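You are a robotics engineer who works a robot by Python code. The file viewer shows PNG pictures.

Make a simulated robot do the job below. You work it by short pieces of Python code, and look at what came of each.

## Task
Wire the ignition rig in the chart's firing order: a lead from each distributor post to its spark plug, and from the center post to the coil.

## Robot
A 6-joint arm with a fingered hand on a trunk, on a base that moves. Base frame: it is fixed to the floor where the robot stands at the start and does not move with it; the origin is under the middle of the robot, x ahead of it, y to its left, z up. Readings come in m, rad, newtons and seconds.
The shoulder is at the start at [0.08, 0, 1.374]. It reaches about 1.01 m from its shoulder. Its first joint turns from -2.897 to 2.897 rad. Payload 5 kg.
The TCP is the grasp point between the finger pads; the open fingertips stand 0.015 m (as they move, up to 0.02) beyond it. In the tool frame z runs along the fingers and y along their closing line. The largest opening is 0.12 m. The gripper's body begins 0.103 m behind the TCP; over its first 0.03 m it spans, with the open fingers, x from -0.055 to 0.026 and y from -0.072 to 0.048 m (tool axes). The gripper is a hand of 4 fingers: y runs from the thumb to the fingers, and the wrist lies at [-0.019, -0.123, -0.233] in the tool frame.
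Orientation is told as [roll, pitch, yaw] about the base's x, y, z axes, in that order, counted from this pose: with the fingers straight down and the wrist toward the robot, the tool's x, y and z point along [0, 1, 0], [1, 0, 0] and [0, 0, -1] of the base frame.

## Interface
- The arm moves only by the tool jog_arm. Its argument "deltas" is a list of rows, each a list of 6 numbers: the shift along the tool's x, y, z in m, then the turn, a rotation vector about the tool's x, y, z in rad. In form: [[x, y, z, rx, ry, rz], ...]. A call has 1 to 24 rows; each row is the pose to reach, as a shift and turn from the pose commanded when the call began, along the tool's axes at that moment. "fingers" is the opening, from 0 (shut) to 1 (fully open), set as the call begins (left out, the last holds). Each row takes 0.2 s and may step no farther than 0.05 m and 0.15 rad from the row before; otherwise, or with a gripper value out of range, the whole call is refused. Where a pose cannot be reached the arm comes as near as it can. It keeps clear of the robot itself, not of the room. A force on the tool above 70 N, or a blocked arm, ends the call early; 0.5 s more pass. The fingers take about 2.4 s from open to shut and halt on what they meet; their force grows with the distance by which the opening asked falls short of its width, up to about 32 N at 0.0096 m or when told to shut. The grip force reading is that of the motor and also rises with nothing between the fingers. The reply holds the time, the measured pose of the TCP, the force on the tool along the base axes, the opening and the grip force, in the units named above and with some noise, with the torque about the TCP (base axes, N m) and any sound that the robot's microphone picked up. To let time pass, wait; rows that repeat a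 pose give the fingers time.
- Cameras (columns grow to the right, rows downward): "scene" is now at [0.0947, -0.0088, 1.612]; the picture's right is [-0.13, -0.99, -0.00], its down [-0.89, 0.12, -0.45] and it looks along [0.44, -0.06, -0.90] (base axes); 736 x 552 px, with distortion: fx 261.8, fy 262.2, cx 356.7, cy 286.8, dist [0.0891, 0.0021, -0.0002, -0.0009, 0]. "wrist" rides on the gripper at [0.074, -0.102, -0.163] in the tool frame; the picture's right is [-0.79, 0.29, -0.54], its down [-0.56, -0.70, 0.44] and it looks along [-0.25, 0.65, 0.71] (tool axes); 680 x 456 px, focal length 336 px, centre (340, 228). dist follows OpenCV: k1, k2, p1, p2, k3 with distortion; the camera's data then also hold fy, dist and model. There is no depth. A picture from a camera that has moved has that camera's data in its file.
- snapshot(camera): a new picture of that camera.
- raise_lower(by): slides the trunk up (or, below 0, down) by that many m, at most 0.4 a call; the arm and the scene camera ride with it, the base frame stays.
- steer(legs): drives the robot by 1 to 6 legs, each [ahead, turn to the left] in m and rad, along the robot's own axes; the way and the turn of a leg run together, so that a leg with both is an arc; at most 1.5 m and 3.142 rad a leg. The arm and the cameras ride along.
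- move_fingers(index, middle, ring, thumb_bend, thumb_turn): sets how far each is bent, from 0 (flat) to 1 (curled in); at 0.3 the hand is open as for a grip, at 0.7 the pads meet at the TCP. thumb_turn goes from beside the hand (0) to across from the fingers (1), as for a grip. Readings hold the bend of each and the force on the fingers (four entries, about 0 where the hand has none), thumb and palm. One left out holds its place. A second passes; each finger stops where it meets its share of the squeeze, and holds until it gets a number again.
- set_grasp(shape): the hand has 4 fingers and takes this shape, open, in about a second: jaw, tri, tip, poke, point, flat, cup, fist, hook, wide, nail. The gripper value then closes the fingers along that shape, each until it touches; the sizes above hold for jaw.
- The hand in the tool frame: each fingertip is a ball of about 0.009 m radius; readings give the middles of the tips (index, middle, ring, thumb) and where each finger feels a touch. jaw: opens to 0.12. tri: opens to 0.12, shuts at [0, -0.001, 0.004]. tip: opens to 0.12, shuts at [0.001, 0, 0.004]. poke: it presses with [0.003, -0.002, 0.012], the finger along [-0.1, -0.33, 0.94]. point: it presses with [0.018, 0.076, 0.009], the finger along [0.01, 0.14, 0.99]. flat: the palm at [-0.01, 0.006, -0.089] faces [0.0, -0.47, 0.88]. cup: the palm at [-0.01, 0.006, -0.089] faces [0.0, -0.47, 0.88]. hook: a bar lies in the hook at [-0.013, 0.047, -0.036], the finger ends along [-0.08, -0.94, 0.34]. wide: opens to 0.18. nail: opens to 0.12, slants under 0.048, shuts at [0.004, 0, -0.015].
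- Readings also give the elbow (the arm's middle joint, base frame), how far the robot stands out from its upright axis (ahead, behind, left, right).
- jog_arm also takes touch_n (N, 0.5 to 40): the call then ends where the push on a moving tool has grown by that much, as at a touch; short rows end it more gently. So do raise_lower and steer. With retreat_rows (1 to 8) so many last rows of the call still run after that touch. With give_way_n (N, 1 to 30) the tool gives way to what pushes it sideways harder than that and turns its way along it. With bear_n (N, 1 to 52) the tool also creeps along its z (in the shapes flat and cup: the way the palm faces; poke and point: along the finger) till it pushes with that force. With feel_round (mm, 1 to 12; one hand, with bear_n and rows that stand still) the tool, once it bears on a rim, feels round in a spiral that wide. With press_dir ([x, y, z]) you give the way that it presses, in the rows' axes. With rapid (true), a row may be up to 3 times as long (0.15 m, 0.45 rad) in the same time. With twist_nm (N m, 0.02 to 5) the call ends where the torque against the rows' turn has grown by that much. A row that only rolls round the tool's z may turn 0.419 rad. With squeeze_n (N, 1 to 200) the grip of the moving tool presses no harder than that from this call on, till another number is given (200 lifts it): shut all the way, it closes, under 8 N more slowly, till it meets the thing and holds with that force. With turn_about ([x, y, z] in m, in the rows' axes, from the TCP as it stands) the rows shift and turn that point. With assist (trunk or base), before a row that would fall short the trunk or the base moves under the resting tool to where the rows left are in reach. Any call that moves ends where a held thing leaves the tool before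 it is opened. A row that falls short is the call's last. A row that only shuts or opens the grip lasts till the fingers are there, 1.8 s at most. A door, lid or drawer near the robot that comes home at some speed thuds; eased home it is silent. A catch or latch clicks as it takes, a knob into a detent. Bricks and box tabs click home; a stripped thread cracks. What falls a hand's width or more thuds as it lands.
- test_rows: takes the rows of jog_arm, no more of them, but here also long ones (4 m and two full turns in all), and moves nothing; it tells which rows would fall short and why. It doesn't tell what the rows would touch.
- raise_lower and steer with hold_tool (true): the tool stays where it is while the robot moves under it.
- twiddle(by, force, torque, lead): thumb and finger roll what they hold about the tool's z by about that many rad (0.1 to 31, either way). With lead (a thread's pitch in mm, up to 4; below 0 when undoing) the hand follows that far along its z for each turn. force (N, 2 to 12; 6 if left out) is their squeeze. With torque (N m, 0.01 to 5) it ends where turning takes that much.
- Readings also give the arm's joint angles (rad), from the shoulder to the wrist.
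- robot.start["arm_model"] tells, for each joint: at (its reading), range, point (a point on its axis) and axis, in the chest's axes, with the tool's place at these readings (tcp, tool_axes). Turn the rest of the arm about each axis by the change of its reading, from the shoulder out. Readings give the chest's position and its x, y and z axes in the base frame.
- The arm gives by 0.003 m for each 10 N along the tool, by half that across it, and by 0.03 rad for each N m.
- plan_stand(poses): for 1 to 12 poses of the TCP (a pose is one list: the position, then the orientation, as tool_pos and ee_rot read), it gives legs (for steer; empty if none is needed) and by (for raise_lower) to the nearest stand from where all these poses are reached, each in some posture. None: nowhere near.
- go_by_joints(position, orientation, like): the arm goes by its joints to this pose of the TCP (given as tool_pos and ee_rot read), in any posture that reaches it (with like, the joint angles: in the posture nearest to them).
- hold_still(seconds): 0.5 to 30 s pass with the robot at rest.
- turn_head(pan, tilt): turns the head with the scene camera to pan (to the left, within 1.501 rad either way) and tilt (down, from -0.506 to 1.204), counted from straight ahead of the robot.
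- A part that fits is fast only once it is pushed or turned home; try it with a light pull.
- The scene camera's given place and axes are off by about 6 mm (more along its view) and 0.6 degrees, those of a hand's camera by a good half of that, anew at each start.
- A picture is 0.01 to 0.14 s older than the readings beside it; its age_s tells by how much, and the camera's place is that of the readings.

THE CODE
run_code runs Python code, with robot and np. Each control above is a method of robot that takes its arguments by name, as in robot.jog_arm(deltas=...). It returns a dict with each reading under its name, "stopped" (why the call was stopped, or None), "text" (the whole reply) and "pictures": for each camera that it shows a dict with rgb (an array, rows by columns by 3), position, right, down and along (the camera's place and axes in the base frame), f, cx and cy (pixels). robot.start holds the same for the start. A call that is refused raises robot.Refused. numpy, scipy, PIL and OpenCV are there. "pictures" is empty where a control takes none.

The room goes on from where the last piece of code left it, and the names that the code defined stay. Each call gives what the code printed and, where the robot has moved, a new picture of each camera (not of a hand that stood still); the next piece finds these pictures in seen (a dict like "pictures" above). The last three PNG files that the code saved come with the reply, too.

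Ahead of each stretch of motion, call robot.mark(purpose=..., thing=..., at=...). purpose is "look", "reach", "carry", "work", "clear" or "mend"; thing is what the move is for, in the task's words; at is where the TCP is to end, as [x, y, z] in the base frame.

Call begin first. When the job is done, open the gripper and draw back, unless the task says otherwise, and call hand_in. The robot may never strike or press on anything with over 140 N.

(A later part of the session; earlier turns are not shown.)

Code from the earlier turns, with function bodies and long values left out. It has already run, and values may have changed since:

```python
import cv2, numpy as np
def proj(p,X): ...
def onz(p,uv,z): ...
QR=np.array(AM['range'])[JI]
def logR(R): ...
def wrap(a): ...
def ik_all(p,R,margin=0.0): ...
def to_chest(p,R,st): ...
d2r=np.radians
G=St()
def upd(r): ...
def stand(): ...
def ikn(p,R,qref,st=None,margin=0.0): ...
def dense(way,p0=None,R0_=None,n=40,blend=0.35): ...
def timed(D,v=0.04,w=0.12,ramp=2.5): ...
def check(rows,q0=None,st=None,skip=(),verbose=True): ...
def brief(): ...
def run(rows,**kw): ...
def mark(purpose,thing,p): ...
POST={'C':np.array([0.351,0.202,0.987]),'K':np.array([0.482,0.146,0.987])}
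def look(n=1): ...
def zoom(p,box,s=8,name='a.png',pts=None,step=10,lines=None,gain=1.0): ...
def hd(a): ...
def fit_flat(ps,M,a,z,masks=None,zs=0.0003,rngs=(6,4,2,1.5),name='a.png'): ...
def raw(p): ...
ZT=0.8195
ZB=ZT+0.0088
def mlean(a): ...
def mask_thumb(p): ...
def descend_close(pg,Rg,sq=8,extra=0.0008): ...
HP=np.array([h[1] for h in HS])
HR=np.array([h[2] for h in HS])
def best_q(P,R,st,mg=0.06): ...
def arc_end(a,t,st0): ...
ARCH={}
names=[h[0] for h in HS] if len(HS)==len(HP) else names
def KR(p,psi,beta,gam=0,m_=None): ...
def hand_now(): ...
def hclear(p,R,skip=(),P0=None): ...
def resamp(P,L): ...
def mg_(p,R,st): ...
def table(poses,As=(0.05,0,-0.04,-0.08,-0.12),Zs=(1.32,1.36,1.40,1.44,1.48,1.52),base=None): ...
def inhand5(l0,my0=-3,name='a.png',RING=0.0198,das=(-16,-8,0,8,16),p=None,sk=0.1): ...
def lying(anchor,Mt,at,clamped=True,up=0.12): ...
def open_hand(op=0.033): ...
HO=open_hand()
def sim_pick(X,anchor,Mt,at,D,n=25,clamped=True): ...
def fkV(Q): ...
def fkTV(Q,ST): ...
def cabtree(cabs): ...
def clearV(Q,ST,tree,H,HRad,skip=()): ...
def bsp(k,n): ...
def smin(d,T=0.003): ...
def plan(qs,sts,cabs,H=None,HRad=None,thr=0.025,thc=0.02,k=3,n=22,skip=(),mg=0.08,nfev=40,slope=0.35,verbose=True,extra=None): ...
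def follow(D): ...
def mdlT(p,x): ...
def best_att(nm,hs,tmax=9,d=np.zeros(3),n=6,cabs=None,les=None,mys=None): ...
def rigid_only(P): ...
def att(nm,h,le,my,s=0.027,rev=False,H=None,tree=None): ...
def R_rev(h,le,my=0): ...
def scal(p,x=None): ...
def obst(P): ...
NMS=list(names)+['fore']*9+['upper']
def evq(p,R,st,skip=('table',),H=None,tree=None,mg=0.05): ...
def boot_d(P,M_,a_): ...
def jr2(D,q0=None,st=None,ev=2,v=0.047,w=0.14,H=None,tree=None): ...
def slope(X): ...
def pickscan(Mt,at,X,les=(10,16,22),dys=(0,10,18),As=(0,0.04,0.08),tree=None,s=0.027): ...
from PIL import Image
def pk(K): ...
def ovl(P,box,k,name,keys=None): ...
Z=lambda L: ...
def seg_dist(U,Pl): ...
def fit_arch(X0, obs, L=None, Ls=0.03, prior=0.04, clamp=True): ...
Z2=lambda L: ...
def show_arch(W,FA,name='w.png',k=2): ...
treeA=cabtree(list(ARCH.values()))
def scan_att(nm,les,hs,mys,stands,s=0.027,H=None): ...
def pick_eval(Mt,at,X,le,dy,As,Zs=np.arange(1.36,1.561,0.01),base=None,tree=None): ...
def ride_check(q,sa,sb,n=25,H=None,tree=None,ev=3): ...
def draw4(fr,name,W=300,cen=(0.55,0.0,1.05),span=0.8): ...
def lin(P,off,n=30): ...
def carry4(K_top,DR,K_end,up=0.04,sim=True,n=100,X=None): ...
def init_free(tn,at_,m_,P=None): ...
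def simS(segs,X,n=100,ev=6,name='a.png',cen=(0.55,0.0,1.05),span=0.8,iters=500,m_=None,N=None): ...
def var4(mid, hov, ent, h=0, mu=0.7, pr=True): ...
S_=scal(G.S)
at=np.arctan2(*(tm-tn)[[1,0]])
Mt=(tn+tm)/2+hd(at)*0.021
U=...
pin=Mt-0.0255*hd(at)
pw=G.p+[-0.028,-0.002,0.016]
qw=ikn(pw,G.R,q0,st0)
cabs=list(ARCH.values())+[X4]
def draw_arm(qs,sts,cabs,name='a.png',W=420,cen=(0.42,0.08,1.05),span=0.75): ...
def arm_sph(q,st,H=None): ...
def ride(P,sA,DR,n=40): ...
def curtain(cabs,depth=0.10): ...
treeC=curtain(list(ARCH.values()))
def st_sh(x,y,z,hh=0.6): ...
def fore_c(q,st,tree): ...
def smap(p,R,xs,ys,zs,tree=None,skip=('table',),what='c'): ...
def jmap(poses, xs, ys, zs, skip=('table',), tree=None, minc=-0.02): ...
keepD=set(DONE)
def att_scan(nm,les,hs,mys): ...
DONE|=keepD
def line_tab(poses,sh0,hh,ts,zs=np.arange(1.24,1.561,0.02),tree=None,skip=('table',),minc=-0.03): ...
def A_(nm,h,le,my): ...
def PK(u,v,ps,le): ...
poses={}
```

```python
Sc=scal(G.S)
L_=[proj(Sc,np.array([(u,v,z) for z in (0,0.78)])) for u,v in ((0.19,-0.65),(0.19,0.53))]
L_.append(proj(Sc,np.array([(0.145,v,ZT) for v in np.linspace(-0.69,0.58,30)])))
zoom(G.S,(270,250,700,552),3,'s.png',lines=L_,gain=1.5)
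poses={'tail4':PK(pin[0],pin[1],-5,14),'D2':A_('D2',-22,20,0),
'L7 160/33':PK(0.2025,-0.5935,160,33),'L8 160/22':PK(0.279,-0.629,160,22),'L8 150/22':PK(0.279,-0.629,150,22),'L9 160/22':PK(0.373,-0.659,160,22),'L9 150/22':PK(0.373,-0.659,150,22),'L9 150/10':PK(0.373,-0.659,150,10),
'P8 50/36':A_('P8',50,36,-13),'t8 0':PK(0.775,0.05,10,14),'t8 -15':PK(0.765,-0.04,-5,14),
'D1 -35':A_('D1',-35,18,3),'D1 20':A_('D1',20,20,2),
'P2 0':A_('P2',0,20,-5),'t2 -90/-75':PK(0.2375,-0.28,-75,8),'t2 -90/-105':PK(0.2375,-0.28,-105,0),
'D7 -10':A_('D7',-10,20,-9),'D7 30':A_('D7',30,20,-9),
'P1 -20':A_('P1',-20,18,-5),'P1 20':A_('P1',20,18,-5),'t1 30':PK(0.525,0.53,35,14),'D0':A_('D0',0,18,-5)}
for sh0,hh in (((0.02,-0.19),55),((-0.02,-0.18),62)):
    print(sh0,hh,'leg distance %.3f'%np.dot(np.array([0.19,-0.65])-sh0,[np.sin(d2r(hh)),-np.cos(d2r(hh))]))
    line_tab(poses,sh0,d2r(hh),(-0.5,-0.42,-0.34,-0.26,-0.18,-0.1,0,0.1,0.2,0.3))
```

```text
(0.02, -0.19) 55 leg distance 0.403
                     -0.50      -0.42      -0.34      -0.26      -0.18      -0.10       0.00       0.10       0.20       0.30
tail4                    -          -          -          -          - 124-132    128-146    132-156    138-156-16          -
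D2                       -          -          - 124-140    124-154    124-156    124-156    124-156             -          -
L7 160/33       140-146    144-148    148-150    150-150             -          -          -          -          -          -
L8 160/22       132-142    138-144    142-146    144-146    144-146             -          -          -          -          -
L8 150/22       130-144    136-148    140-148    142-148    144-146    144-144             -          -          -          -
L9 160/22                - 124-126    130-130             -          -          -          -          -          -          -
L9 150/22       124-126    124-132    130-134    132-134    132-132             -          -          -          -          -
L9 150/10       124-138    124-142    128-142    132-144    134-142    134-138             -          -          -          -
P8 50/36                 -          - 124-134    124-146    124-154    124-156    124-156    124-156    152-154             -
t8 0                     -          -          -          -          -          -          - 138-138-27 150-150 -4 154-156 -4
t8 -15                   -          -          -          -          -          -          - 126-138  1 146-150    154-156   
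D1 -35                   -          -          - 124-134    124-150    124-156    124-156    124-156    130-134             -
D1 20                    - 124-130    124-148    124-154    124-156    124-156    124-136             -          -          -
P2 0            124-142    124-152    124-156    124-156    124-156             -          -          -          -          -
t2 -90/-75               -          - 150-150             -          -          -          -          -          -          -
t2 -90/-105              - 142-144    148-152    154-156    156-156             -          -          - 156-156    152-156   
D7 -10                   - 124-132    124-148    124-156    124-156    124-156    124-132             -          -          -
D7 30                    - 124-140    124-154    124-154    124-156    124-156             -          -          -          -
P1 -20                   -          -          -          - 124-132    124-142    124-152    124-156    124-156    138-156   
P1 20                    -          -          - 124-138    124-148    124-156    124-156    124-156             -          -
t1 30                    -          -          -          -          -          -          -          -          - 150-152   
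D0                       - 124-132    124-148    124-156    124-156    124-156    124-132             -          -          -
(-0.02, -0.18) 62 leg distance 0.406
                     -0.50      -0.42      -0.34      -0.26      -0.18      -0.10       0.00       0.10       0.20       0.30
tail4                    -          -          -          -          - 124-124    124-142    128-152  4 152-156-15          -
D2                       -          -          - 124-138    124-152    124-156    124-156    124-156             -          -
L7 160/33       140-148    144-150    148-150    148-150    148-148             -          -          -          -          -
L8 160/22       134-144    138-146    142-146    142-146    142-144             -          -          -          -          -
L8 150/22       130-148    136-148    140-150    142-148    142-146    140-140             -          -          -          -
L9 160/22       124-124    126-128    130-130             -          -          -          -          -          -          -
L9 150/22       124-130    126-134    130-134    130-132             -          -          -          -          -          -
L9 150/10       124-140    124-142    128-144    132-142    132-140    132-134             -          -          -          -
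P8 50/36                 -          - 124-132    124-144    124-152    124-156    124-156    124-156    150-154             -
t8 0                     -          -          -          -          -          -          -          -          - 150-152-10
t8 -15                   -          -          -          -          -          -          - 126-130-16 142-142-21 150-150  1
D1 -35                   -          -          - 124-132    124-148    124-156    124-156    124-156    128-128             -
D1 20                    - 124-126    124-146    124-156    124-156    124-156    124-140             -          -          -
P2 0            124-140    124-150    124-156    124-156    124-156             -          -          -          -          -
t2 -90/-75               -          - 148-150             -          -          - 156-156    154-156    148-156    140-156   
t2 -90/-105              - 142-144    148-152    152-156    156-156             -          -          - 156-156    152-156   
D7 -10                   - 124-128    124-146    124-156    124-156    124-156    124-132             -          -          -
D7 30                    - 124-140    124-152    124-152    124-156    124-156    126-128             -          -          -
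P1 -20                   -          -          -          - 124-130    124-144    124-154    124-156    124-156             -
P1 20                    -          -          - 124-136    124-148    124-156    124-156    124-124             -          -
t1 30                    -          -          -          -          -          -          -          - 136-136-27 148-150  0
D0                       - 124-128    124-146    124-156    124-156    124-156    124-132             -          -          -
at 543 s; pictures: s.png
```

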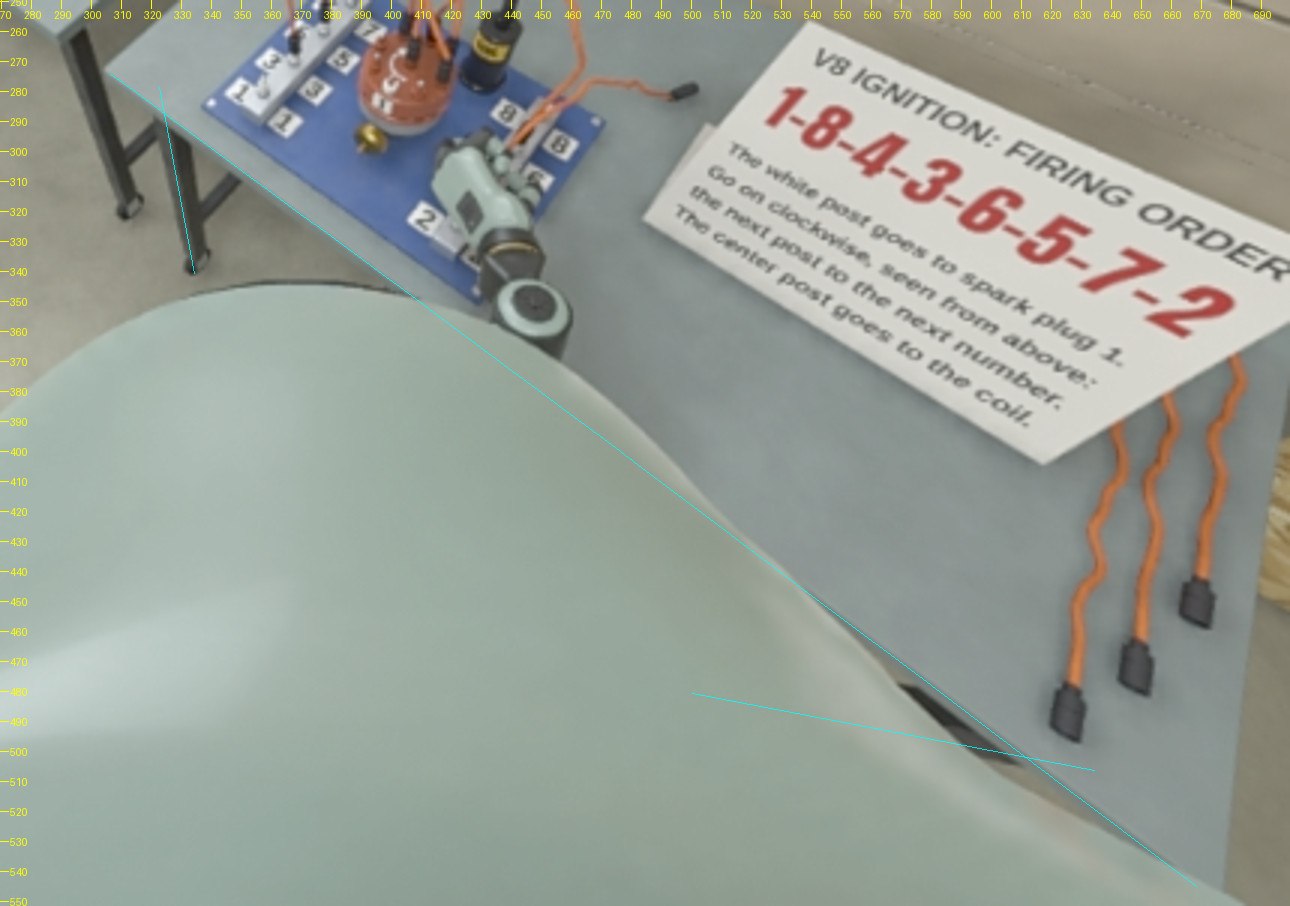

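```python
LH=d2r(54); LS=np.array([0.005,-0.175])
def stl(t,z): return [LS[0]+(t-0.08)*np.cos(LH),LS[1]+(t-0.08)*np.sin(LH),LH,z]
def full(p,R,st,tree=None,skip=('table',),H=None):
    q=best_q(p,R,st,0.03)
    if q is None: return None
    _,_,dr,dc=clearV(q[None],np.array(st)[None],tree or treeC,HO if H is None else H,HR,skip); nh=len(HR)-10
    return q,'arm r%.0f c%.0f hand r%.0f'%(dr[0,nh:].min()*1e3,dc[0,nh:].min()*1e3,dr[0,:nh].min()*1e3)
pg,Rg=PK(pin[0],pin[1],np.degrees(at)+22,13)
pD,RD=A_('D2',-25,20,2)
for t in (0.0,0.04,0.08,0.12):
    for z in (1.42,1.45,1.48,1.51):
        a=full(pg,Rg,stl(t,z)); b=full(pg+[0,0,0.04],Rg,stl(t,z)); d_=full(pD,RD,stl(t,z))
        print(t,z,'-' if a is None else (a[0].round(2),a[1]),'| hover','-' if b is None else b[1],'| D2','-' if d_ is None else d_[0].round(2))
```

```text
0.0 1.42 (array([ 0.57,  0.66,  0.78, -0.65, -1.57,  2.16]), 'arm r79 c9 hand r17') | hover arm r85 c10 hand r42 | D2 [-0.36  0.11  1.79 -1.1  -1.21 -0.3 ]
0.0 1.45 (array([ 0.57,  0.71,  0.6 , -0.65, -1.46,  2.24]), 'arm r80 c14 hand r17') | hover arm r85 c16 hand r42 | D2 [-0.36  0.1   1.71 -1.13 -1.18 -0.22]
0.0 1.48 - | hover arm r85 c24 hand r42 | D2 [-0.36  0.09  1.63 -1.16 -1.14 -0.14]
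0.0 1.51 - | hover arm r85 c40 hand r42 | D2 [-0.36  0.09  1.54 -1.2  -1.11 -0.05]
0.04 1.42 (array([ 0.61,  0.53,  1.01, -0.65, -1.62,  2.07]), 'arm r76 c1 hand r17') | hover arm r86 c2 hand r42 | D2 [-0.4   0.02  1.89 -1.11 -1.25 -0.3 ]
0.04 1.45 (array([ 0.61,  0.55,  0.88, -0.65, -1.54,  2.13]), 'arm r77 c3 hand r17') | hover arm r85 c5 hand r42 | D2 [-0.4   0.01  1.82 -1.14 -1.21 -0.22]
0.04 1.48 (array([ 0.61,  0.59,  0.71, -0.66, -1.44,  2.21]), 'arm r79 c8 hand r17') | hover arm r85 c10 hand r42 | D2 [-0.4  -0.    1.74 -1.17 -1.18 -0.14]
0.04 1.51 (array([ 0.61,  0.68,  0.44, -0.68, -1.3 ,  2.32]), 'arm r81 c20 hand r17') | hover arm r85 c19 hand r42 | D2 [-0.4  -0.    1.65 -1.2  -1.15 -0.05]
0.08 1.42 (array([ 0.65,  0.43,  1.17, -0.66, -1.65,  1.99]), 'arm r72 c-7 hand r17') | hover arm r85 c-6 hand r42 | D2 [-0.44 -0.07  1.99 -1.13 -1.29 -0.29]
0.08 1.45 (array([ 0.65,  0.44,  1.07, -0.66, -1.57,  2.05]), 'arm r75 c-6 hand r17') | hover arm r86 c-4 hand r42 | D2 [-0.44 -0.08  1.91 -1.15 -1.26 -0.21]
0.08 1.48 (array([ 0.65,  0.47,  0.94, -0.66, -1.49,  2.12]), 'arm r76 c-3 hand r17') | hover arm r85 c-0 hand r42 | D2 [-0.44 -0.09  1.83 -1.18 -1.22 -0.12]
0.08 1.51 (array([ 0.65,  0.51,  0.78, -0.67, -1.4 ,  2.19]), 'arm r78 c3 hand r17') | hover arm r85 c6 hand r42 | D2 [-0.44 -0.09  1.75 -1.21 -1.19 -0.03]
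0.12 1.42 (array([ 0.7 ,  0.34,  1.31, -0.66, -1.66,  1.93]), 'arm r61 c-14 hand r17') | hover arm r74 c-14 hand r42 | D2 [-0.5  -0.16  2.07 -1.15 -1.34 -0.27]
0.12 1.45 (array([ 0.7 ,  0.35,  1.21, -0.66, -1.59,  1.98]), 'arm r72 c-14 hand r17') | hover arm r84 c-13 hand r42 | D2 [-0.5  -0.17  2.   -1.17 -1.31 -0.18]
0.12 1.48 (array([ 0.7 ,  0.36,  1.1 , -0.66, -1.51,  2.04]), 'arm r73 c-12 hand r17') | hover arm r85 c-11 hand r42 | D2 [-0.5  -0.18  1.92 -1.2  -1.27 -0.1 ]
0.12 1.51 (array([ 0.7 ,  0.39,  0.97, -0.67, -1.43,  2.11]), 'arm r75 c-8 hand r17') | hover arm r85 c-5 hand r42 | D2 [-0.5  -0.18  1.83 -1.22 -1.24 -0.01]
at 543 s; pictures: none, as the robot has not moved
```

```python
def legs_to(s0,s1,rev=False):
    d=np.array(s1[:2])-np.array(s0[:2]); b=np.arctan2(d[1],d[0])+(np.pi if rev else 0)
    return [[0,float(wrap(b-s0[2]))],[float(np.linalg.norm(d))*(-1 if rev else 1),0],[0,float(wrap(s1[2]-b))]]
def base_path(s0,legs,n=12):
    S=[list(s0)]
    for a,t in legs:
        s=S[-1]
        for k in np.linspace(0,1,n)[1:]: S.append(list(arc_end(a*k,t*k,s))+[s0[3]])
    return np.array(S)
def hold_check(p,R,q,S,tree=None,H=None,ev=4):
    for i,st in enumerate(S):
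        q=ikn(p,R,q,list(st))
        if q is None: print('fail',i,st); return None
        _,_,dr,dc=clearV(q[None],np.array(st)[None],tree or treeC,HO if H is None else H,HR,())
        if i%ev==0 or i==len(S)-1: print(i,np.round(st[:3],2),q.round(2),'r%.0f %s c%.0f %s'%(dr.min()*1e3,NMS[dr.argmin()],dc.min()*1e3,NMS[dc.argmin()]))
    return q
st0=stand(); sF=stl(0.075,st0[3]); legs=legs_to(st0,sF); print(legs)
pH,RH=KR((0.50,-0.075,1.16),55,0,0,mlean(0))
qH=best_q(pH,RH,st0,0.03)
qH2=hold_check(pH,RH,qH,base_path(st0,legs))
res1=plan([[qw,qH]],[st0],cabs,skip=(),verbose=3,thr=0.05,thc=0.04,k=4,nfev=60)
q1=best_q(pg+[0,0,0.042],Rg,sF,0.03)
res2=plan([[qH2,q1]],[sF],cabs,skip=(),verbose=3,thr=0.05,thc=0.02,k=3,nfev=60)
```

```text
[[0, -0.906020810911544], [0.32351429163875667, 0], [0, 1.2601712879323568]]
0 [-0.31 -0.08  0.59] [ 0.57  0.76  1.3  -0.36 -1.51  0.55] r74 idx c124 thumb
4 [-0.31 -0.08  0.26] [ 0.21  0.73  1.35 -0.38 -1.54  0.57] r74 idx c124 thumb
8 [-0.31 -0.08 -0.07] [-0.17  0.73  1.35 -0.4  -1.56  0.6 ] r74 idx c124 thumb
12 [-0.28 -0.09 -0.32] [-0.46  0.68  1.45 -0.43 -1.62  0.62] r74 idx c124 thumb
16 [-0.17 -0.12 -0.32] [-0.57  0.46  1.85 -0.49 -1.82  0.62] r74 idx c124 thumb
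20 [-0.05 -0.16 -0.32] [-0.73  0.28  2.16 -0.6  -1.99  0.65] r74 idx c124 thumb
fail 21 [-0.0259 -0.1699 -0.3177  1.5237]
0 [0.295 0.052 0.934] [ 0.69 -0.12  1.58  1.27 -0.76 -2.7 ] rigid 0.020 idx cab 0.023 idx
3 [0.291 0.04  0.987] [ 0.7  -0.14  1.81  0.98 -0.82 -2.07] rigid 0.044 idx cab 0.040 idx
6 [0.307 0.007 1.029] [ 0.73 -0.07  1.93  0.74 -0.92 -1.55] rigid 0.086 idx cab 0.063 idx
9 [ 0.337 -0.029  1.059] [ 0.75  0.04  1.95  0.52 -1.02 -1.08] rigid 0.134 idx cab 0.039 idx
12 [ 0.377 -0.055  1.083] [ 0.73  0.19  1.89  0.3  -1.12 -0.66] rigid 0.167 idx cab 0.060 idx
15 [ 0.421 -0.07   1.103] [ 0.68  0.35  1.77  0.06 -1.23 -0.25] rigid 0.126 idx cab 0.098 thumb
18 [ 0.462 -0.077  1.123] [ 0.62  0.54  1.59 -0.18 -1.37  0.16] rigid 0.089 idx cab 0.105 thumb
21 [ 0.499 -0.079  1.145] [ 0.57  0.76  1.3  -0.36 -1.51  0.55] rigid 0.074 idx cab 0.124 thumb
Traceback (most recent call last):
  File "code328", line 23, in <module>
    res2=plan([[qH2,q1]],[sF],cabs,skip=(),verbose=3,thr=0.05,thc=0.02,k=3,nfev=60)
  File "code210", line 34, in plan
    L=np.array(L); s=np.r_[0,np.cumsum(np.linalg.norm(np.diff(L,axis=0),axis=1))]; s/=s[-1]
ValueError: setting an array element with a sequence. The requested array has an inhomogeneous shape after 1 dimensions. The detected shape was (2,) + inhomogeneous part.
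at 543 s; pictures: none, as the robot has not moved
```

```python
BP=base_path(st0,legs)
out=[]
for (u,v,z) in ((0.5,-0.06,1.15),(0.54,-0.05,1.10),(0.55,-0.04,1.05),(0.57,-0.04,1.12),(0.6,-0.03,1.08),(0.56,-0.03,1.16)):
  for ps in (30,55,80,100):
    for be in (-30,-15,0):
      for ga in (0,15,30):
        p,R=KR((u,v,z),ps,be,ga,mlean(0))
        q=best_q(p,R,st0,0.03)
        if q is None or q[2]<0.6: continue
        Q=[]
        for st in BP[::3]:
            q=ikn(p,R,q,list(st))
            if q is None: break
            Q.append(q)
        if q is None: continue
        Q=np.array(Q); mj=min((Q-QR[:,0]).min(),(QR[:,1]-Q).min())
        _,_,dr,dc=clearV(Q,BP[::3],curtain(cabs) if False else treeC,HO,HR,())
        L1_=np.abs(Q[0]-qw).max(); L2_=np.abs(Q[-1]-q1).max()
        if mj>0.2 and dr.min()>0.04 and dc.min()>0.02 and Q[:,4].max()<-0.5: out.append((round(L1_+L2_,2),(u,v,z),ps,be,ga,round(mj,2),round(dr.min(),3),round(dc.min(),3),Q[0].round(2),Q[-1].round(2)))
out.sort(key=lambda z:z[0])
print(len(out))
for o in out[:14]: print(o)
```

```text
36
(np.float64(4.49), (0.56, -0.03, 1.16), 100, -30, 15, np.float64(0.22), np.float64(0.08), np.float64(0.143), array([ 0.79,  0.81,  0.97,  0.73, -1.06, -0.24]), array([ 1.09,  0.09,  2.16,  0.58, -1.39,  0.1 ]))
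(np.float64(4.52), (0.5, -0.06, 1.15), 100, -30, 0, np.float64(0.24), np.float64(0.062), np.float64(0.133), array([ 0.85,  0.83,  1.  ,  0.68, -1.38, -0.24]), array([ 1.2 ,  0.13,  2.19,  0.68, -1.76,  0.07]))
(np.float64(4.53), (0.57, -0.04, 1.12), 100, -15, 15, np.float64(0.21), np.float64(0.054), np.float64(0.146), array([ 0.75,  0.79,  0.95,  0.52, -0.95, -0.33]), array([ 1.01,  0.06,  2.13,  0.36, -1.32, -0.04]))
(np.float64(4.53), (0.56, -0.03, 1.16), 100, -15, 0, np.float64(0.23), np.float64(0.095), np.float64(0.15), array([ 0.72,  0.98,  0.81,  0.42, -1.23, -0.25]), array([ 0.98,  0.27,  2.12,  0.34, -1.76,  0.05]))
(np.float64(4.54), (0.57, -0.04, 1.12), 80, -30, 0, np.float64(0.26), np.float64(0.04), np.float64(0.144), array([ 0.76,  0.86,  0.84,  0.48, -1.04,  0.09]), array([ 1.03,  0.12,  2.1 ,  0.35, -1.48,  0.37]))
(np.float64(4.54), (0.6, -0.03, 1.08), 100, 0, 15, np.float64(0.25), np.float64(0.057), np.float64(0.086), array([ 0.66,  0.86,  0.74,  0.29, -0.73, -0.38]), array([ 0.86,  0.08,  2.01,  0.08, -1.19, -0.09]))
(np.float64(4.56), (0.56, -0.03, 1.16), 80, -30, 0, np.float64(0.29), np.float64(0.077), np.float64(0.141), array([ 0.74,  0.84,  1.02,  0.44, -1.17,  0.17]), array([ 1.  ,  0.15,  2.19,  0.33, -1.59,  0.43]))
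(np.float64(4.56), (0.56, -0.03, 1.16), 100, -15, 15, np.float64(0.25), np.float64(0.094), np.float64(0.143), array([ 0.73,  0.77,  1.11,  0.47, -1.07, -0.24]), array([ 0.98,  0.1 ,  2.23,  0.33, -1.44,  0.03]))
(np.float64(4.6), (0.57, -0.04, 1.12), 100, 0, 15, np.float64(0.23), np.float64(0.068), np.float64(0.118), array([ 0.68,  0.75,  1.07,  0.26, -0.95, -0.32]), array([ 0.88,  0.06,  2.17,  0.09, -1.33, -0.09]))
(np.float64(4.61), (0.6, -0.03, 1.08), 80, -15, 15, np.float64(0.21), np.float64(0.043), np.float64(0.1), array([ 0.64,  0.79,  0.85,  0.1 , -0.7 ,  0.21]), array([ 0.82,  0.04,  2.03, -0.09, -1.14,  0.42]))
(np.float64(4.62), (0.56, -0.03, 1.16), 100, 0, 15, np.float64(0.24), np.float64(0.099), np.float64(0.142), array([ 0.67,  0.74,  1.2 ,  0.23, -1.07, -0.27]), array([ 0.85,  0.1 ,  2.26,  0.07, -1.46, -0.06]))
(np.float64(4.63), (0.57, -0.04, 1.12), 100, 0, 0, np.float64(0.32), np.float64(0.071), np.float64(0.15), array([ 0.66,  0.95,  0.79,  0.17, -1.11, -0.27]), array([ 0.87,  0.23,  2.08,  0.06, -1.67, -0.07]))
(np.float64(4.64), (0.54, -0.05, 1.1), 100, 0, 0, np.float64(0.3), np.float64(0.047), np.float64(0.131), array([ 0.68,  0.83,  0.97,  0.17, -1.18, -0.28]), array([ 0.89,  0.14,  2.14,  0.07, -1.64, -0.09]))
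(np.float64(4.64), (0.57, -0.04, 1.12), 80, -15, 0, np.float64(0.34), np.float64(0.053), np.float64(0.142), array([ 0.68,  0.88,  0.89,  0.18, -1.1 ,  0.14]), array([ 0.9 ,  0.17,  2.12,  0.07, -1.6 ,  0.34]))
at 543 s; pictures: none, as the robot has not moved
```

```python
pH,RH=KR((0.57,-0.035,1.12),78,-14,0,mlean(0))
qH=best_q(pH,RH,st0,0.03)
qH2=hold_check(pH,RH,qH,BP,ev=6)
res1=plan([[qw,qH]],[st0],cabs,skip=(),verbose=3,thr=0.055,thc=0.04,k=4,nfev=60)
res2=plan([[qH2,q1]],[sF],cabs,skip=(),verbose=3,thr=0.05,thc=0.02,k=3,nfev=60)
```

```text
0 [-0.31 -0.08  0.59] [ 0.66  0.87  0.91  0.12 -1.11  0.2 ] r57 ring c139 thumb
6 [-0.31 -0.08  0.09] [ 0.11  0.82  1.02  0.08 -1.16  0.26] r57 ring c139 thumb
12 [-0.28 -0.09 -0.32] [-0.36  0.74  1.16  0.04 -1.22  0.34] r57 ring c139 thumb
18 [-0.11 -0.14 -0.32] [-0.49  0.36  1.84 -0.05 -1.52  0.45] r57 ring c139 thumb
24 [ 0.   -0.18 -0.09] [-0.37  0.13  2.18 -0.11 -1.63  0.53] r57 ring c139 thumb
30 [ 0.   -0.18  0.6 ] [ 0.46  0.14  2.17 -0.02 -1.62  0.42] r57 ring c139 thumb
33 [ 0.   -0.18  0.94] [ 0.86  0.17  2.12  0.01 -1.61  0.38] r57 ring c139 thumb
0 [0.295 0.052 0.934] [ 0.69 -0.12  1.58  1.27 -0.76 -2.7 ] rigid 0.020 idx cab 0.023 idx
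3 [0.291 0.04  0.976] [ 0.78 -0.14  1.55  1.67 -0.82 -2.79] rigid 0.037 idx cab 0.037 idx
6 [0.311 0.004 1.001] [ 0.84 -0.1   1.47  1.95 -0.84 -2.75] rigid 0.063 idx cab 0.046 idx
9 [ 0.355 -0.031  1.015] [ 0.88  0.    1.42  1.92 -0.78 -2.44] rigid 0.099 thumb cab 0.041 idx
12 [ 0.415 -0.053  1.036] [ 0.89  0.15  1.4   1.59 -0.7  -1.86] rigid 0.120 thumb cab 0.058 idx
15 [ 0.48  -0.049  1.065] [ 0.83  0.33  1.37  1.07 -0.71 -1.12] rigid 0.082 ring cab 0.092 thumb
18 [ 0.538 -0.031  1.086] [ 0.73  0.56  1.25  0.5  -0.86 -0.36] rigid 0.055 ring cab 0.102 thumb
21 [ 0.572 -0.035  1.104] [ 0.66  0.87  0.91  0.12 -1.11  0.2 ] rigid 0.057 ring cab 0.139 thumb
0 [ 0.572 -0.035  1.104] [ 0.86  0.17  2.12  0.01 -1.61  0.38] rigid 0.057 ring cab 0.139 thumb
3 [ 0.597 -0.023  1.072] [ 0.76  0.21  1.98 -0.18 -1.56  0.61] rigid 0.053 ring cab 0.126 fore
6 [ 0.62  -0.014  1.039] [ 0.69  0.26  1.82 -0.34 -1.54  0.86] rigid 0.052 palm cab 0.090 fore
9 [ 0.637 -0.013  1.007] [ 0.65  0.31  1.65 -0.46 -1.54  1.1 ] rigid 0.050 palm cab 0.062 fore
12 [ 0.646 -0.025  0.974] [ 0.64  0.35  1.49 -0.54 -1.54  1.34] rigid 0.050 palm cab 0.043 fore
15 [ 0.648 -0.046  0.939] [ 0.65  0.38  1.33 -0.59 -1.53  1.58] rigid 0.050 palm cab 0.032 fore
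18 [ 0.644 -0.067  0.899] [ 0.66  0.42  1.15 -0.63 -1.52  1.83] rigid 0.053 palm cab 0.023 fore
21 [ 0.635 -0.08   0.856] [ 0.65  0.48  0.91 -0.66 -1.48  2.13] rigid 0.041 idx cab 0.011 fore
at 543 s; pictures: none, as the robot has not moved
```

```python
def plen(D):
    return sum(np.linalg.norm(b[0]-a[0]) for a,b in zip(D[:-1],D[1:])),np.degrees(sum(np.linalg.norm(logR(a[1].T@b[1])) for a,b in zip(D[:-1],D[1:])))
print(plen(res1[0][0]),np.degrees(np.linalg.norm(logR(G.R.T@RH))))
qmid=(qw+qH)/2; qmid[0]+=0.15; qmid[1]-=0.1;qmid[2]+=0.4
res1b=plan([[qw,qmid,qH]],[st0],cabs,skip=(),verbose=3,thr=0.05,thc=0.03,k=3,nfev=80)
print(plen(res1b[0][0]))
```

```text
(np.float64(0.3962004893086825), np.float64(141.13015147784174)) 118.8909312718215
0 [0.295 0.052 0.934] [ 0.69 -0.12  1.58  1.27 -0.76 -2.7 ] rigid 0.020 idx cab 0.023 idx
3 [0.29  0.039 0.976] [ 0.73 -0.14  1.73  1.17 -0.81 -2.27] rigid 0.036 idx cab 0.035 idx
6 [0.312 0.007 1.005] [ 0.79 -0.09  1.78  1.07 -0.84 -1.87] rigid 0.064 idx cab 0.044 idx
9 [ 0.349 -0.028  1.026] [ 0.83  0.03  1.76  0.93 -0.87 -1.47] rigid 0.105 idx cab 0.029 idx
12 [ 0.396 -0.048  1.045] [ 0.82  0.18  1.69  0.73 -0.93 -1.04] rigid 0.135 idx cab 0.046 idx
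15 [ 0.452 -0.049  1.064] [ 0.77  0.36  1.55  0.49 -1.   -0.58] rigid 0.094 ring cab 0.083 thumb
18 [ 0.516 -0.041  1.085] [ 0.7   0.59  1.31  0.26 -1.07 -0.16] rigid 0.053 ring cab 0.098 thumb
21 [ 0.572 -0.035  1.104] [ 0.66  0.87  0.91  0.12 -1.11  0.2 ] rigid 0.057 ring cab 0.139 thumb
(np.float64(0.39089024295837027), np.float64(121.34339091425116))
at 543 s; pictures: none, as the robot has not moved
```

```python
DA=dense([(pw,G.R.copy())],n=30)
rows=timed(DA,v=0.013,w=0.1,ramp=1.0)[:-1]+timed(res1b[0][0],v=0.034,w=0.135,ramp=1.4)
cc=check(rows,skip=())
mark('reach','free boot of the lead on spark plug 4',pg)
r=run(rows,fingers=0.28)
look(2)
Image.fromarray(G.W['rgb']).resize((1360,912),Image.LANCZOS).save('w.png')
print(stand())
```

```text
rows 21 clear (-0.003, 'thumb', 'P4', 0) joint margin 0.08 max step 0.20 end q [ 0.66  0.87  0.92  0.12 -1.11  0.2 ]
t 547.9 p [ 0.5708 -0.0364  1.103 ] F [0.3 0.5 0. ] w 0.0329 grip 0.0 stop None {}
(np.float64(-0.3055246853006875), np.float64(-0.07823603180067276), np.float64(0.5883273190561251), np.float64(1.5237))
at 548 s; pictures: scene, wrist, w.png
```

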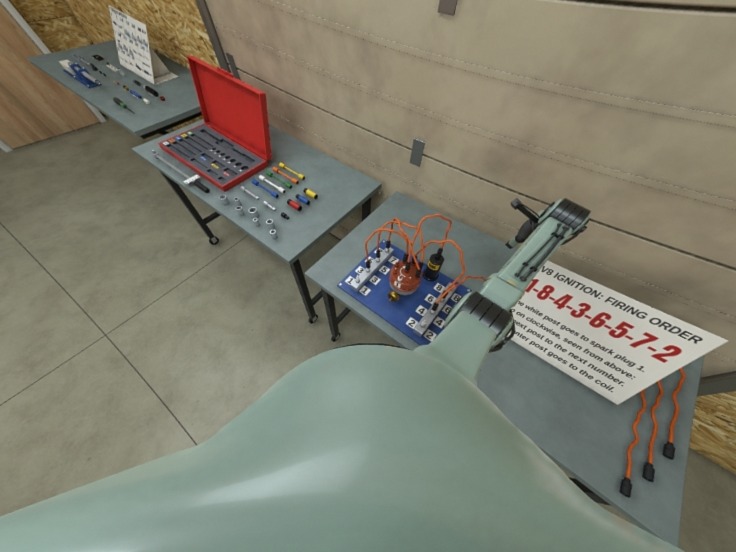

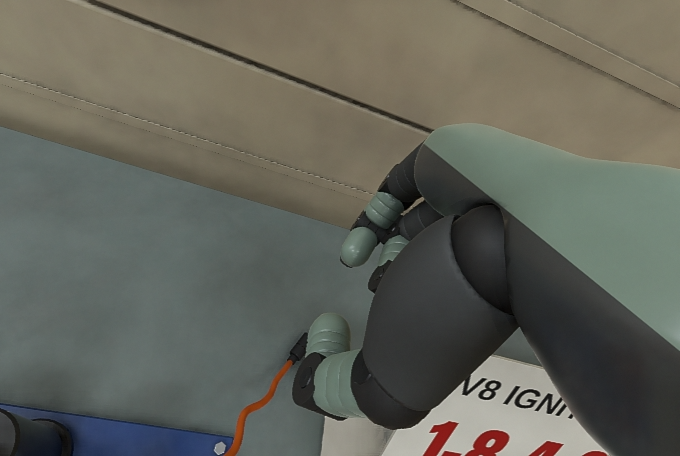

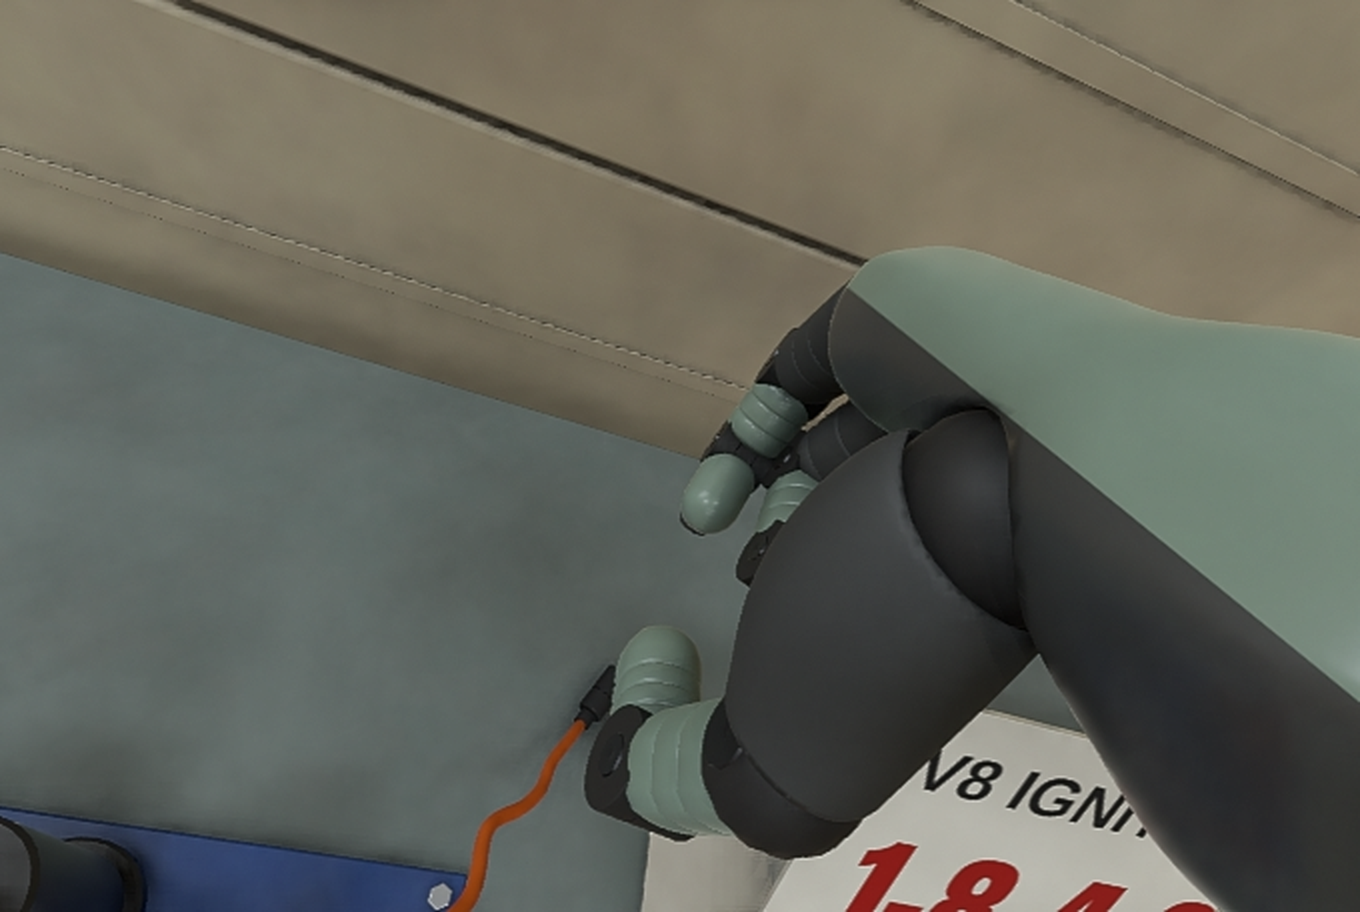

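```python
W_h=dict(raw(G.W))
st0=stand(); sF=stl(0.075,st0[3]); legs=legs_to(st0,sF); print(legs)
p_before=G.p.copy()
r=upd(robot.steer(legs=legs,hold_tool=True)); brief(); print(stand(),sF,G.p-p_before,G.q)
print(r['text'][:400])
```

```text
[[0, -0.9050380868774366], [0.32368420468878384, 0], [0, 1.259188563898249]]
t 572.5 p [ 0.5713 -0.041   1.1026] F [-0.6 -0.4  0.3] w 0.0329 grip 0.0 stop None {}
(np.float64(-0.0011729053278045998), np.float64(-0.1757774282810282), np.float64(0.9472011008119683), np.float64(1.5235)) [np.float64(0.0020610737385376317), np.float64(-0.17904508497187474), np.float64(0.9424777960769379), np.float64(1.5237)] [ 0.0014 -0.003   0.0004] [ 0.888  0.169  2.119  0.026 -1.602  0.367]
t: 572.5
tool_pos: [0.5665, 0.0846, 1.1026]
ee_rot: [0.249, -0.001, 0.006]
wrist_force: [-0.5, -0.5, 0.3]
ft_torque: [0.0, 0.0, -0.02]
gripper_width: 0.0329
grasp_force: 0.0
shape: nail
bend: [0.7, 0.93, 0.95, 0.48, 1.0]
finger forces: [0.0, 0.0, 0.1, 0.1, 0.0, 0.0]
fingertips: [[0.0029, 0.0265, -0.0137], [-0.0114, -0.0044, -0.0558], [-0.0327, -0.0088, -0.0645], [0.002, -0.0271, -0.0165]]
joint an
at 572 s; pictures: scene, wrist
```

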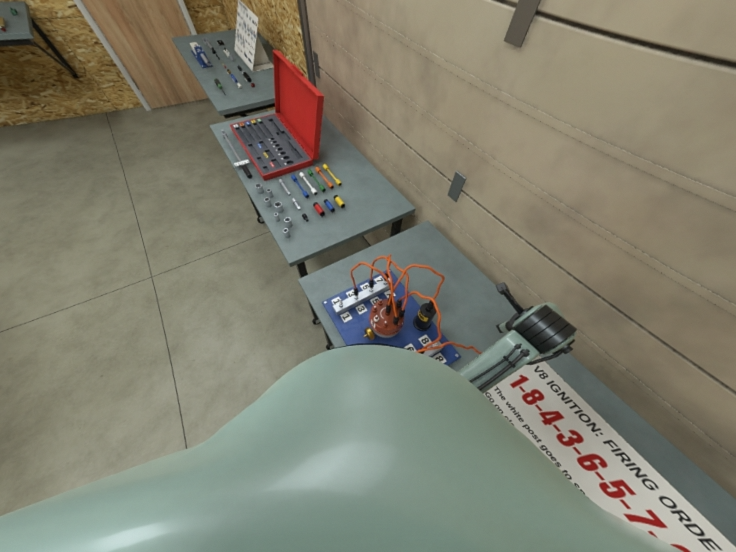

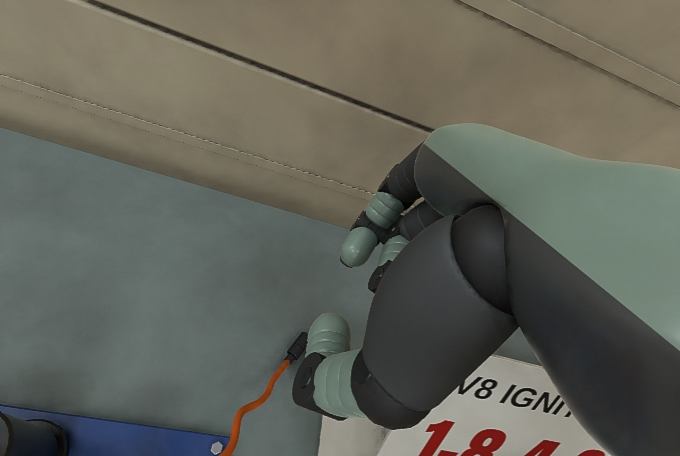

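```python
look(2); Wn=dict(raw(G.W))
M2,a2=fit_flat([Wn],Mt,at,ZB,masks=[mask_thumb(G.W)],zs=0.0002,name='a.png')
U2=[(288,362),(275,380),(266,400),(250,407),(240,415),(234,440),(228,453)]
X4n=lying('P4',M2,a2)
X4,L_,c_=fit_arch(X4n,[(S_,U,0.6),(Wn,U2,2.0)],L=0.414,Ls=0.005,prior=0.04)
print(L_,c_,slope(X4)); print(X4[-9:].round(3))
Mt,at=M2,a2
pin=Mt-0.0255*hd(at); pin[2]=0.83
tr=cabtree([X4[:-1]]); nn=np.array(names)
for le in (5,9,13):
    for dy in (14,22,28):
        p,R=PK(pin[0],pin[1],np.degrees(at)+dy,le)
        dd=tr.query(p+HO@R.T)[0]-HR-0.0035
        print(le,dy,{k:round(dd[nn==k].min()*1e3) for k in ('idx','thumb','mid','ring','palm','flange')}, full(p,R,stand()))
```

```text
boot [ 0.6488 -0.0873 -0.4774  0.8283] deg -27.4 sd [0.0003 0.0003 0.0099 0.0002] (40, 0.48)
0.41891069204512166 31.483992302306454 (np.float64(54.03997561584096), np.float64(-22.38973489436229))
[[ 0.526 -0.021  0.923]
 [ 0.537 -0.027  0.911]
 [ 0.547 -0.034  0.899]
 [ 0.557 -0.041  0.887]
 [ 0.568 -0.048  0.876]
 [ 0.58  -0.055  0.865]
 [ 0.592 -0.06   0.854]
 [ 0.603 -0.064  0.841]
 [ 0.611 -0.068  0.826]]
5 14 {'idx': 31, 'thumb': 20, 'mid': 6, 'ring': -1, 'palm': 21, 'flange': 45} None
5 22 {'idx': 33, 'thumb': 17, 'mid': 7, 'ring': 4, 'palm': 23, 'flange': 38} (array([ 0.672 ,  0.6508,  0.4932, -0.6221, -1.3674,  2.1691]), 'arm r91 c27 hand r10')
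5 28 {'idx': 34, 'thumb': 15, 'mid': 9, 'ring': 8, 'palm': 23, 'flange': 33} (array([ 0.6728,  0.5719,  0.6419, -0.6377, -1.3664,  2.0467]), 'arm r87 c16 hand r14')
9 14 {'idx': 31, 'thumb': 20, 'mid': 3, 'ring': -3, 'palm': 14, 'flange': 36} (array([ 0.662 ,  0.7133,  0.356 , -0.6254, -1.3424,  2.3749]), 'arm r88 c31 hand r6')
9 22 {'idx': 33, 'thumb': 17, 'mid': 5, 'ring': 3, 'palm': 16, 'flange': 30} (array([ 0.6623,  0.5769,  0.6213, -0.6459, -1.3707,  2.1922]), 'arm r81 c12 hand r10')
9 28 {'idx': 35, 'thumb': 15, 'mid': 7, 'ring': 8, 'palm': 16, 'flange': 25} (array([ 0.6655,  0.5119,  0.738 , -0.6587, -1.3501,  2.0777]), 'arm r80 c5 hand r13')
13 14 {'idx': 31, 'thumb': 20, 'mid': 1, 'ring': -3, 'palm': 7, 'flange': 28} (array([ 0.649 ,  0.6257,  0.5144, -0.6538, -1.3678,  2.392 ]), 'arm r76 c13 hand r6')
13 22 {'idx': 33, 'thumb': 17, 'mid': 4, 'ring': 4, 'palm': 8, 'flange': 21} (array([ 0.6522,  0.5214,  0.7067, -0.6741, -1.3554,  2.2302]), 'arm r73 c0 hand r9')
13 28 {'idx': 35, 'thumb': 15, 'mid': 6, 'ring': 8, 'palm': 9, 'flange': 16} (array([ 0.658 ,  0.4621,  0.8093, -0.6834, -1.3232,  2.1184]), 'arm r71 c-1 hand r13')
at 572 s; pictures: a.png
```

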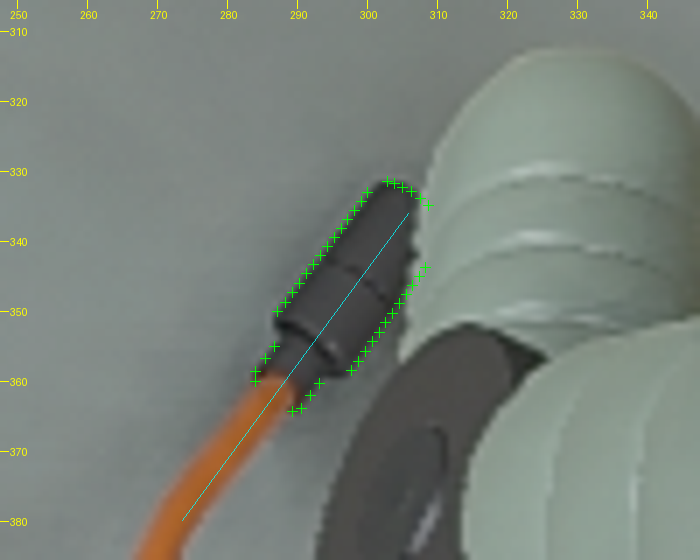

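```python
pin=Mt-0.025*hd(at); pin[2]=0.83
pg,Rg=PK(pin[0],pin[1],np.degrees(at)+23,11)
sF=stand(); print(full(pg,Rg,sF))
q1=best_q(pg+[0.003,0.003,0.042],Rg,sF,0.03)
cabs=list(ARCH.values())+[X4]
res2=plan([[ikn(G.p,G.R,G.q,sF),q1]],[sF],cabs,skip=(),verbose=3,thr=0.05,thc=0.025,k=3,nfev=60)
D=follow(res2[0][0]); print(plen(D))
rows=timed(D,v=0.03,w=0.125,ramp=1.8); cc=check(rows,skip=())
r=run(rows,fingers=0.28)
look(2)
M2,a2=fit_flat([raw(G.W)],Mt,at,ZB,masks=[mask_thumb(G.W)],zs=0.0002,name='a.png')
```

```text
(array([ 0.6584,  0.5382,  0.6846, -0.662 , -1.3598,  2.191 ]), 'arm r77 c5 hand r10')
0 [ 0.57  -0.042  1.103] [ 0.89  0.17  2.12  0.03 -1.6   0.37] rigid 0.051 ring cab 0.141 thumb
3 [ 0.602 -0.03   1.075] [ 0.79  0.22  1.97 -0.17 -1.56  0.59] rigid 0.051 ring cab 0.129 fore
6 [ 0.627 -0.023  1.043] [ 0.73  0.28  1.8  -0.32 -1.54  0.82] rigid 0.054 palm cab 0.095 fore
9 [ 0.645 -0.024  1.007] [ 0.69  0.34  1.61 -0.44 -1.53  1.06] rigid 0.050 palm cab 0.068 fore
12 [ 0.654 -0.033  0.969] [ 0.67  0.38  1.43 -0.53 -1.52  1.3 ] rigid 0.052 palm cab 0.048 fore
15 [ 0.653 -0.049  0.931] [ 0.67  0.42  1.25 -0.58 -1.52  1.55] rigid 0.057 palm cab 0.034 fore
18 [ 0.644 -0.064  0.892] [ 0.67  0.45  1.08 -0.62 -1.51  1.81] rigid 0.060 palm cab 0.022 fore
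21 [ 0.628 -0.074  0.856] [ 0.65  0.49  0.91 -0.65 -1.5   2.09] rigid 0.041 idx cab 0.009 fore
(np.float64(0.29023539655840064), np.float64(82.69537052334869))
rows 14 clear (0.043, 'idx', 'table', 13) joint margin 0.45 max step 0.15 end q [ 0.65  0.48  0.91 -0.65 -1.5   2.09]
t 576.5 p [ 0.6292 -0.0714  0.8542] F [1.  0.1 0.3] w 0.0329 grip 0.1 stop None {}
boot [ 0.6501 -0.0864 -0.4849  0.8284] deg -27.8 sd [0.0001 0.0002 0.008  0.0002] (35, 0.28)
at 577 s; pictures: scene, wrist, a.png
```

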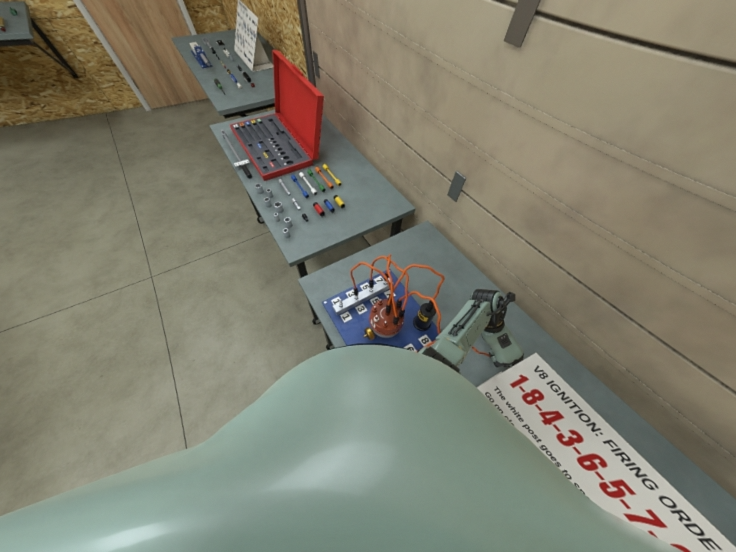

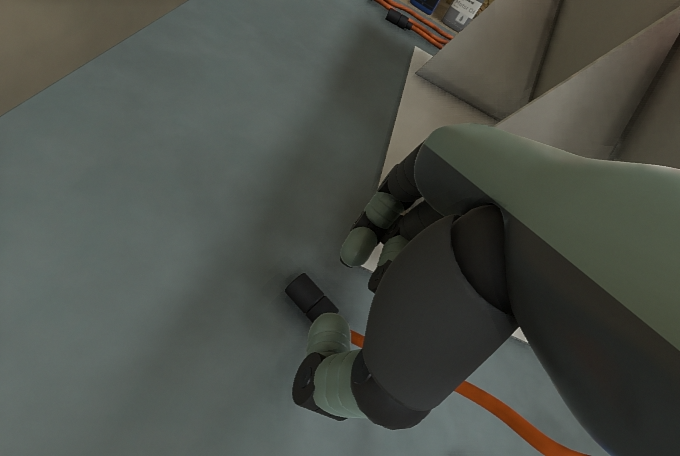

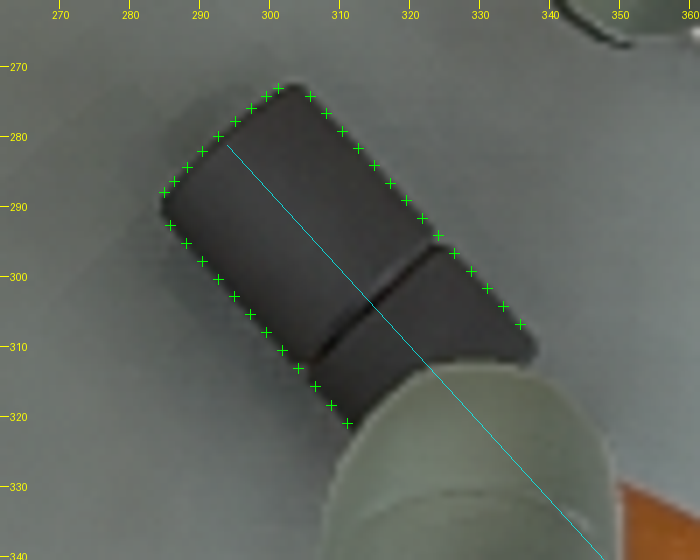

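```python
print(onz(raw(G.W),(361,266),ZT+0.004),onz(raw(G.W),(414,47),ZT+0.004),onz(raw(G.W),(513,337),ZT+0.004))
Mt,at=M2,a2
pin=Mt-0.025*hd(at); pin[2]=0.83
pg,Rg=PK(pin[0],pin[1],np.degrees(at)+22,11)
print(pg-G.p, hclear(pg,Rg,skip=['table'],P0=hand_now()))
ok=descend_close(pg,Rg,sq=8)
look(2); G.ih[2]=0.025; inhand5(11,8)
```

```text
[ 0.6056 -0.1229  0.8235] [ 0.602  -0.5394  0.8235] [ 0.4639 -0.1193  0.8235]
[-0.0012 -0.0044 -0.0409] [(0.0088, 'idx', 'foot'), (0.0756, 'palm', 'chart')]
t 580.2 p [ 0.6279 -0.076   0.8138] F [ 0.4 -0.6  1.7] w 0.0343 grip 0.1 stop stopped in row 15: the force on the tool changed by as much as was asked; the commanded pose now lies on the row's line, as far along as the tool got {'touch': [[-0.0013, 0.0192, -0.0073], None, None, None]}
tips over table [0.0092 0.0121] [1.0, 0.0, 0.0, 0.0, 0.0, 0.1]
t 582.5 p [ 0.6284 -0.0778  0.8132] F [ 1.1 -0.1  0.3] w 0.0111 grip 8.1 stop None {'touch': [[0.0048, 0.006, -0.0142], None, None, [0.0025, -0.0112, -0.0168]]}
ff [7.7, 0.1, 0.1, 0.0, 7.1, 0.0] tips over table [0.0098 0.0115]
in hand: lean 10.4 m_y 2.8 s 0.0256 off -0.0010 y 0.0001 r 0.0088 ring 0.0198 n 27 11 M [ 0.0295 -0.0032 -0.0127] [(-23.4, [10.0, 3.0]), (-23.4, [10.0, 3.0]), (-23.4, [10.0, 3.0]), (-23.4, [10.0, 3.0]), (-23.4, [10.0, 3.0]), (-23.4, [10.0, 3.0])]
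at 583 s; pictures: scene, wrist, a.png
```

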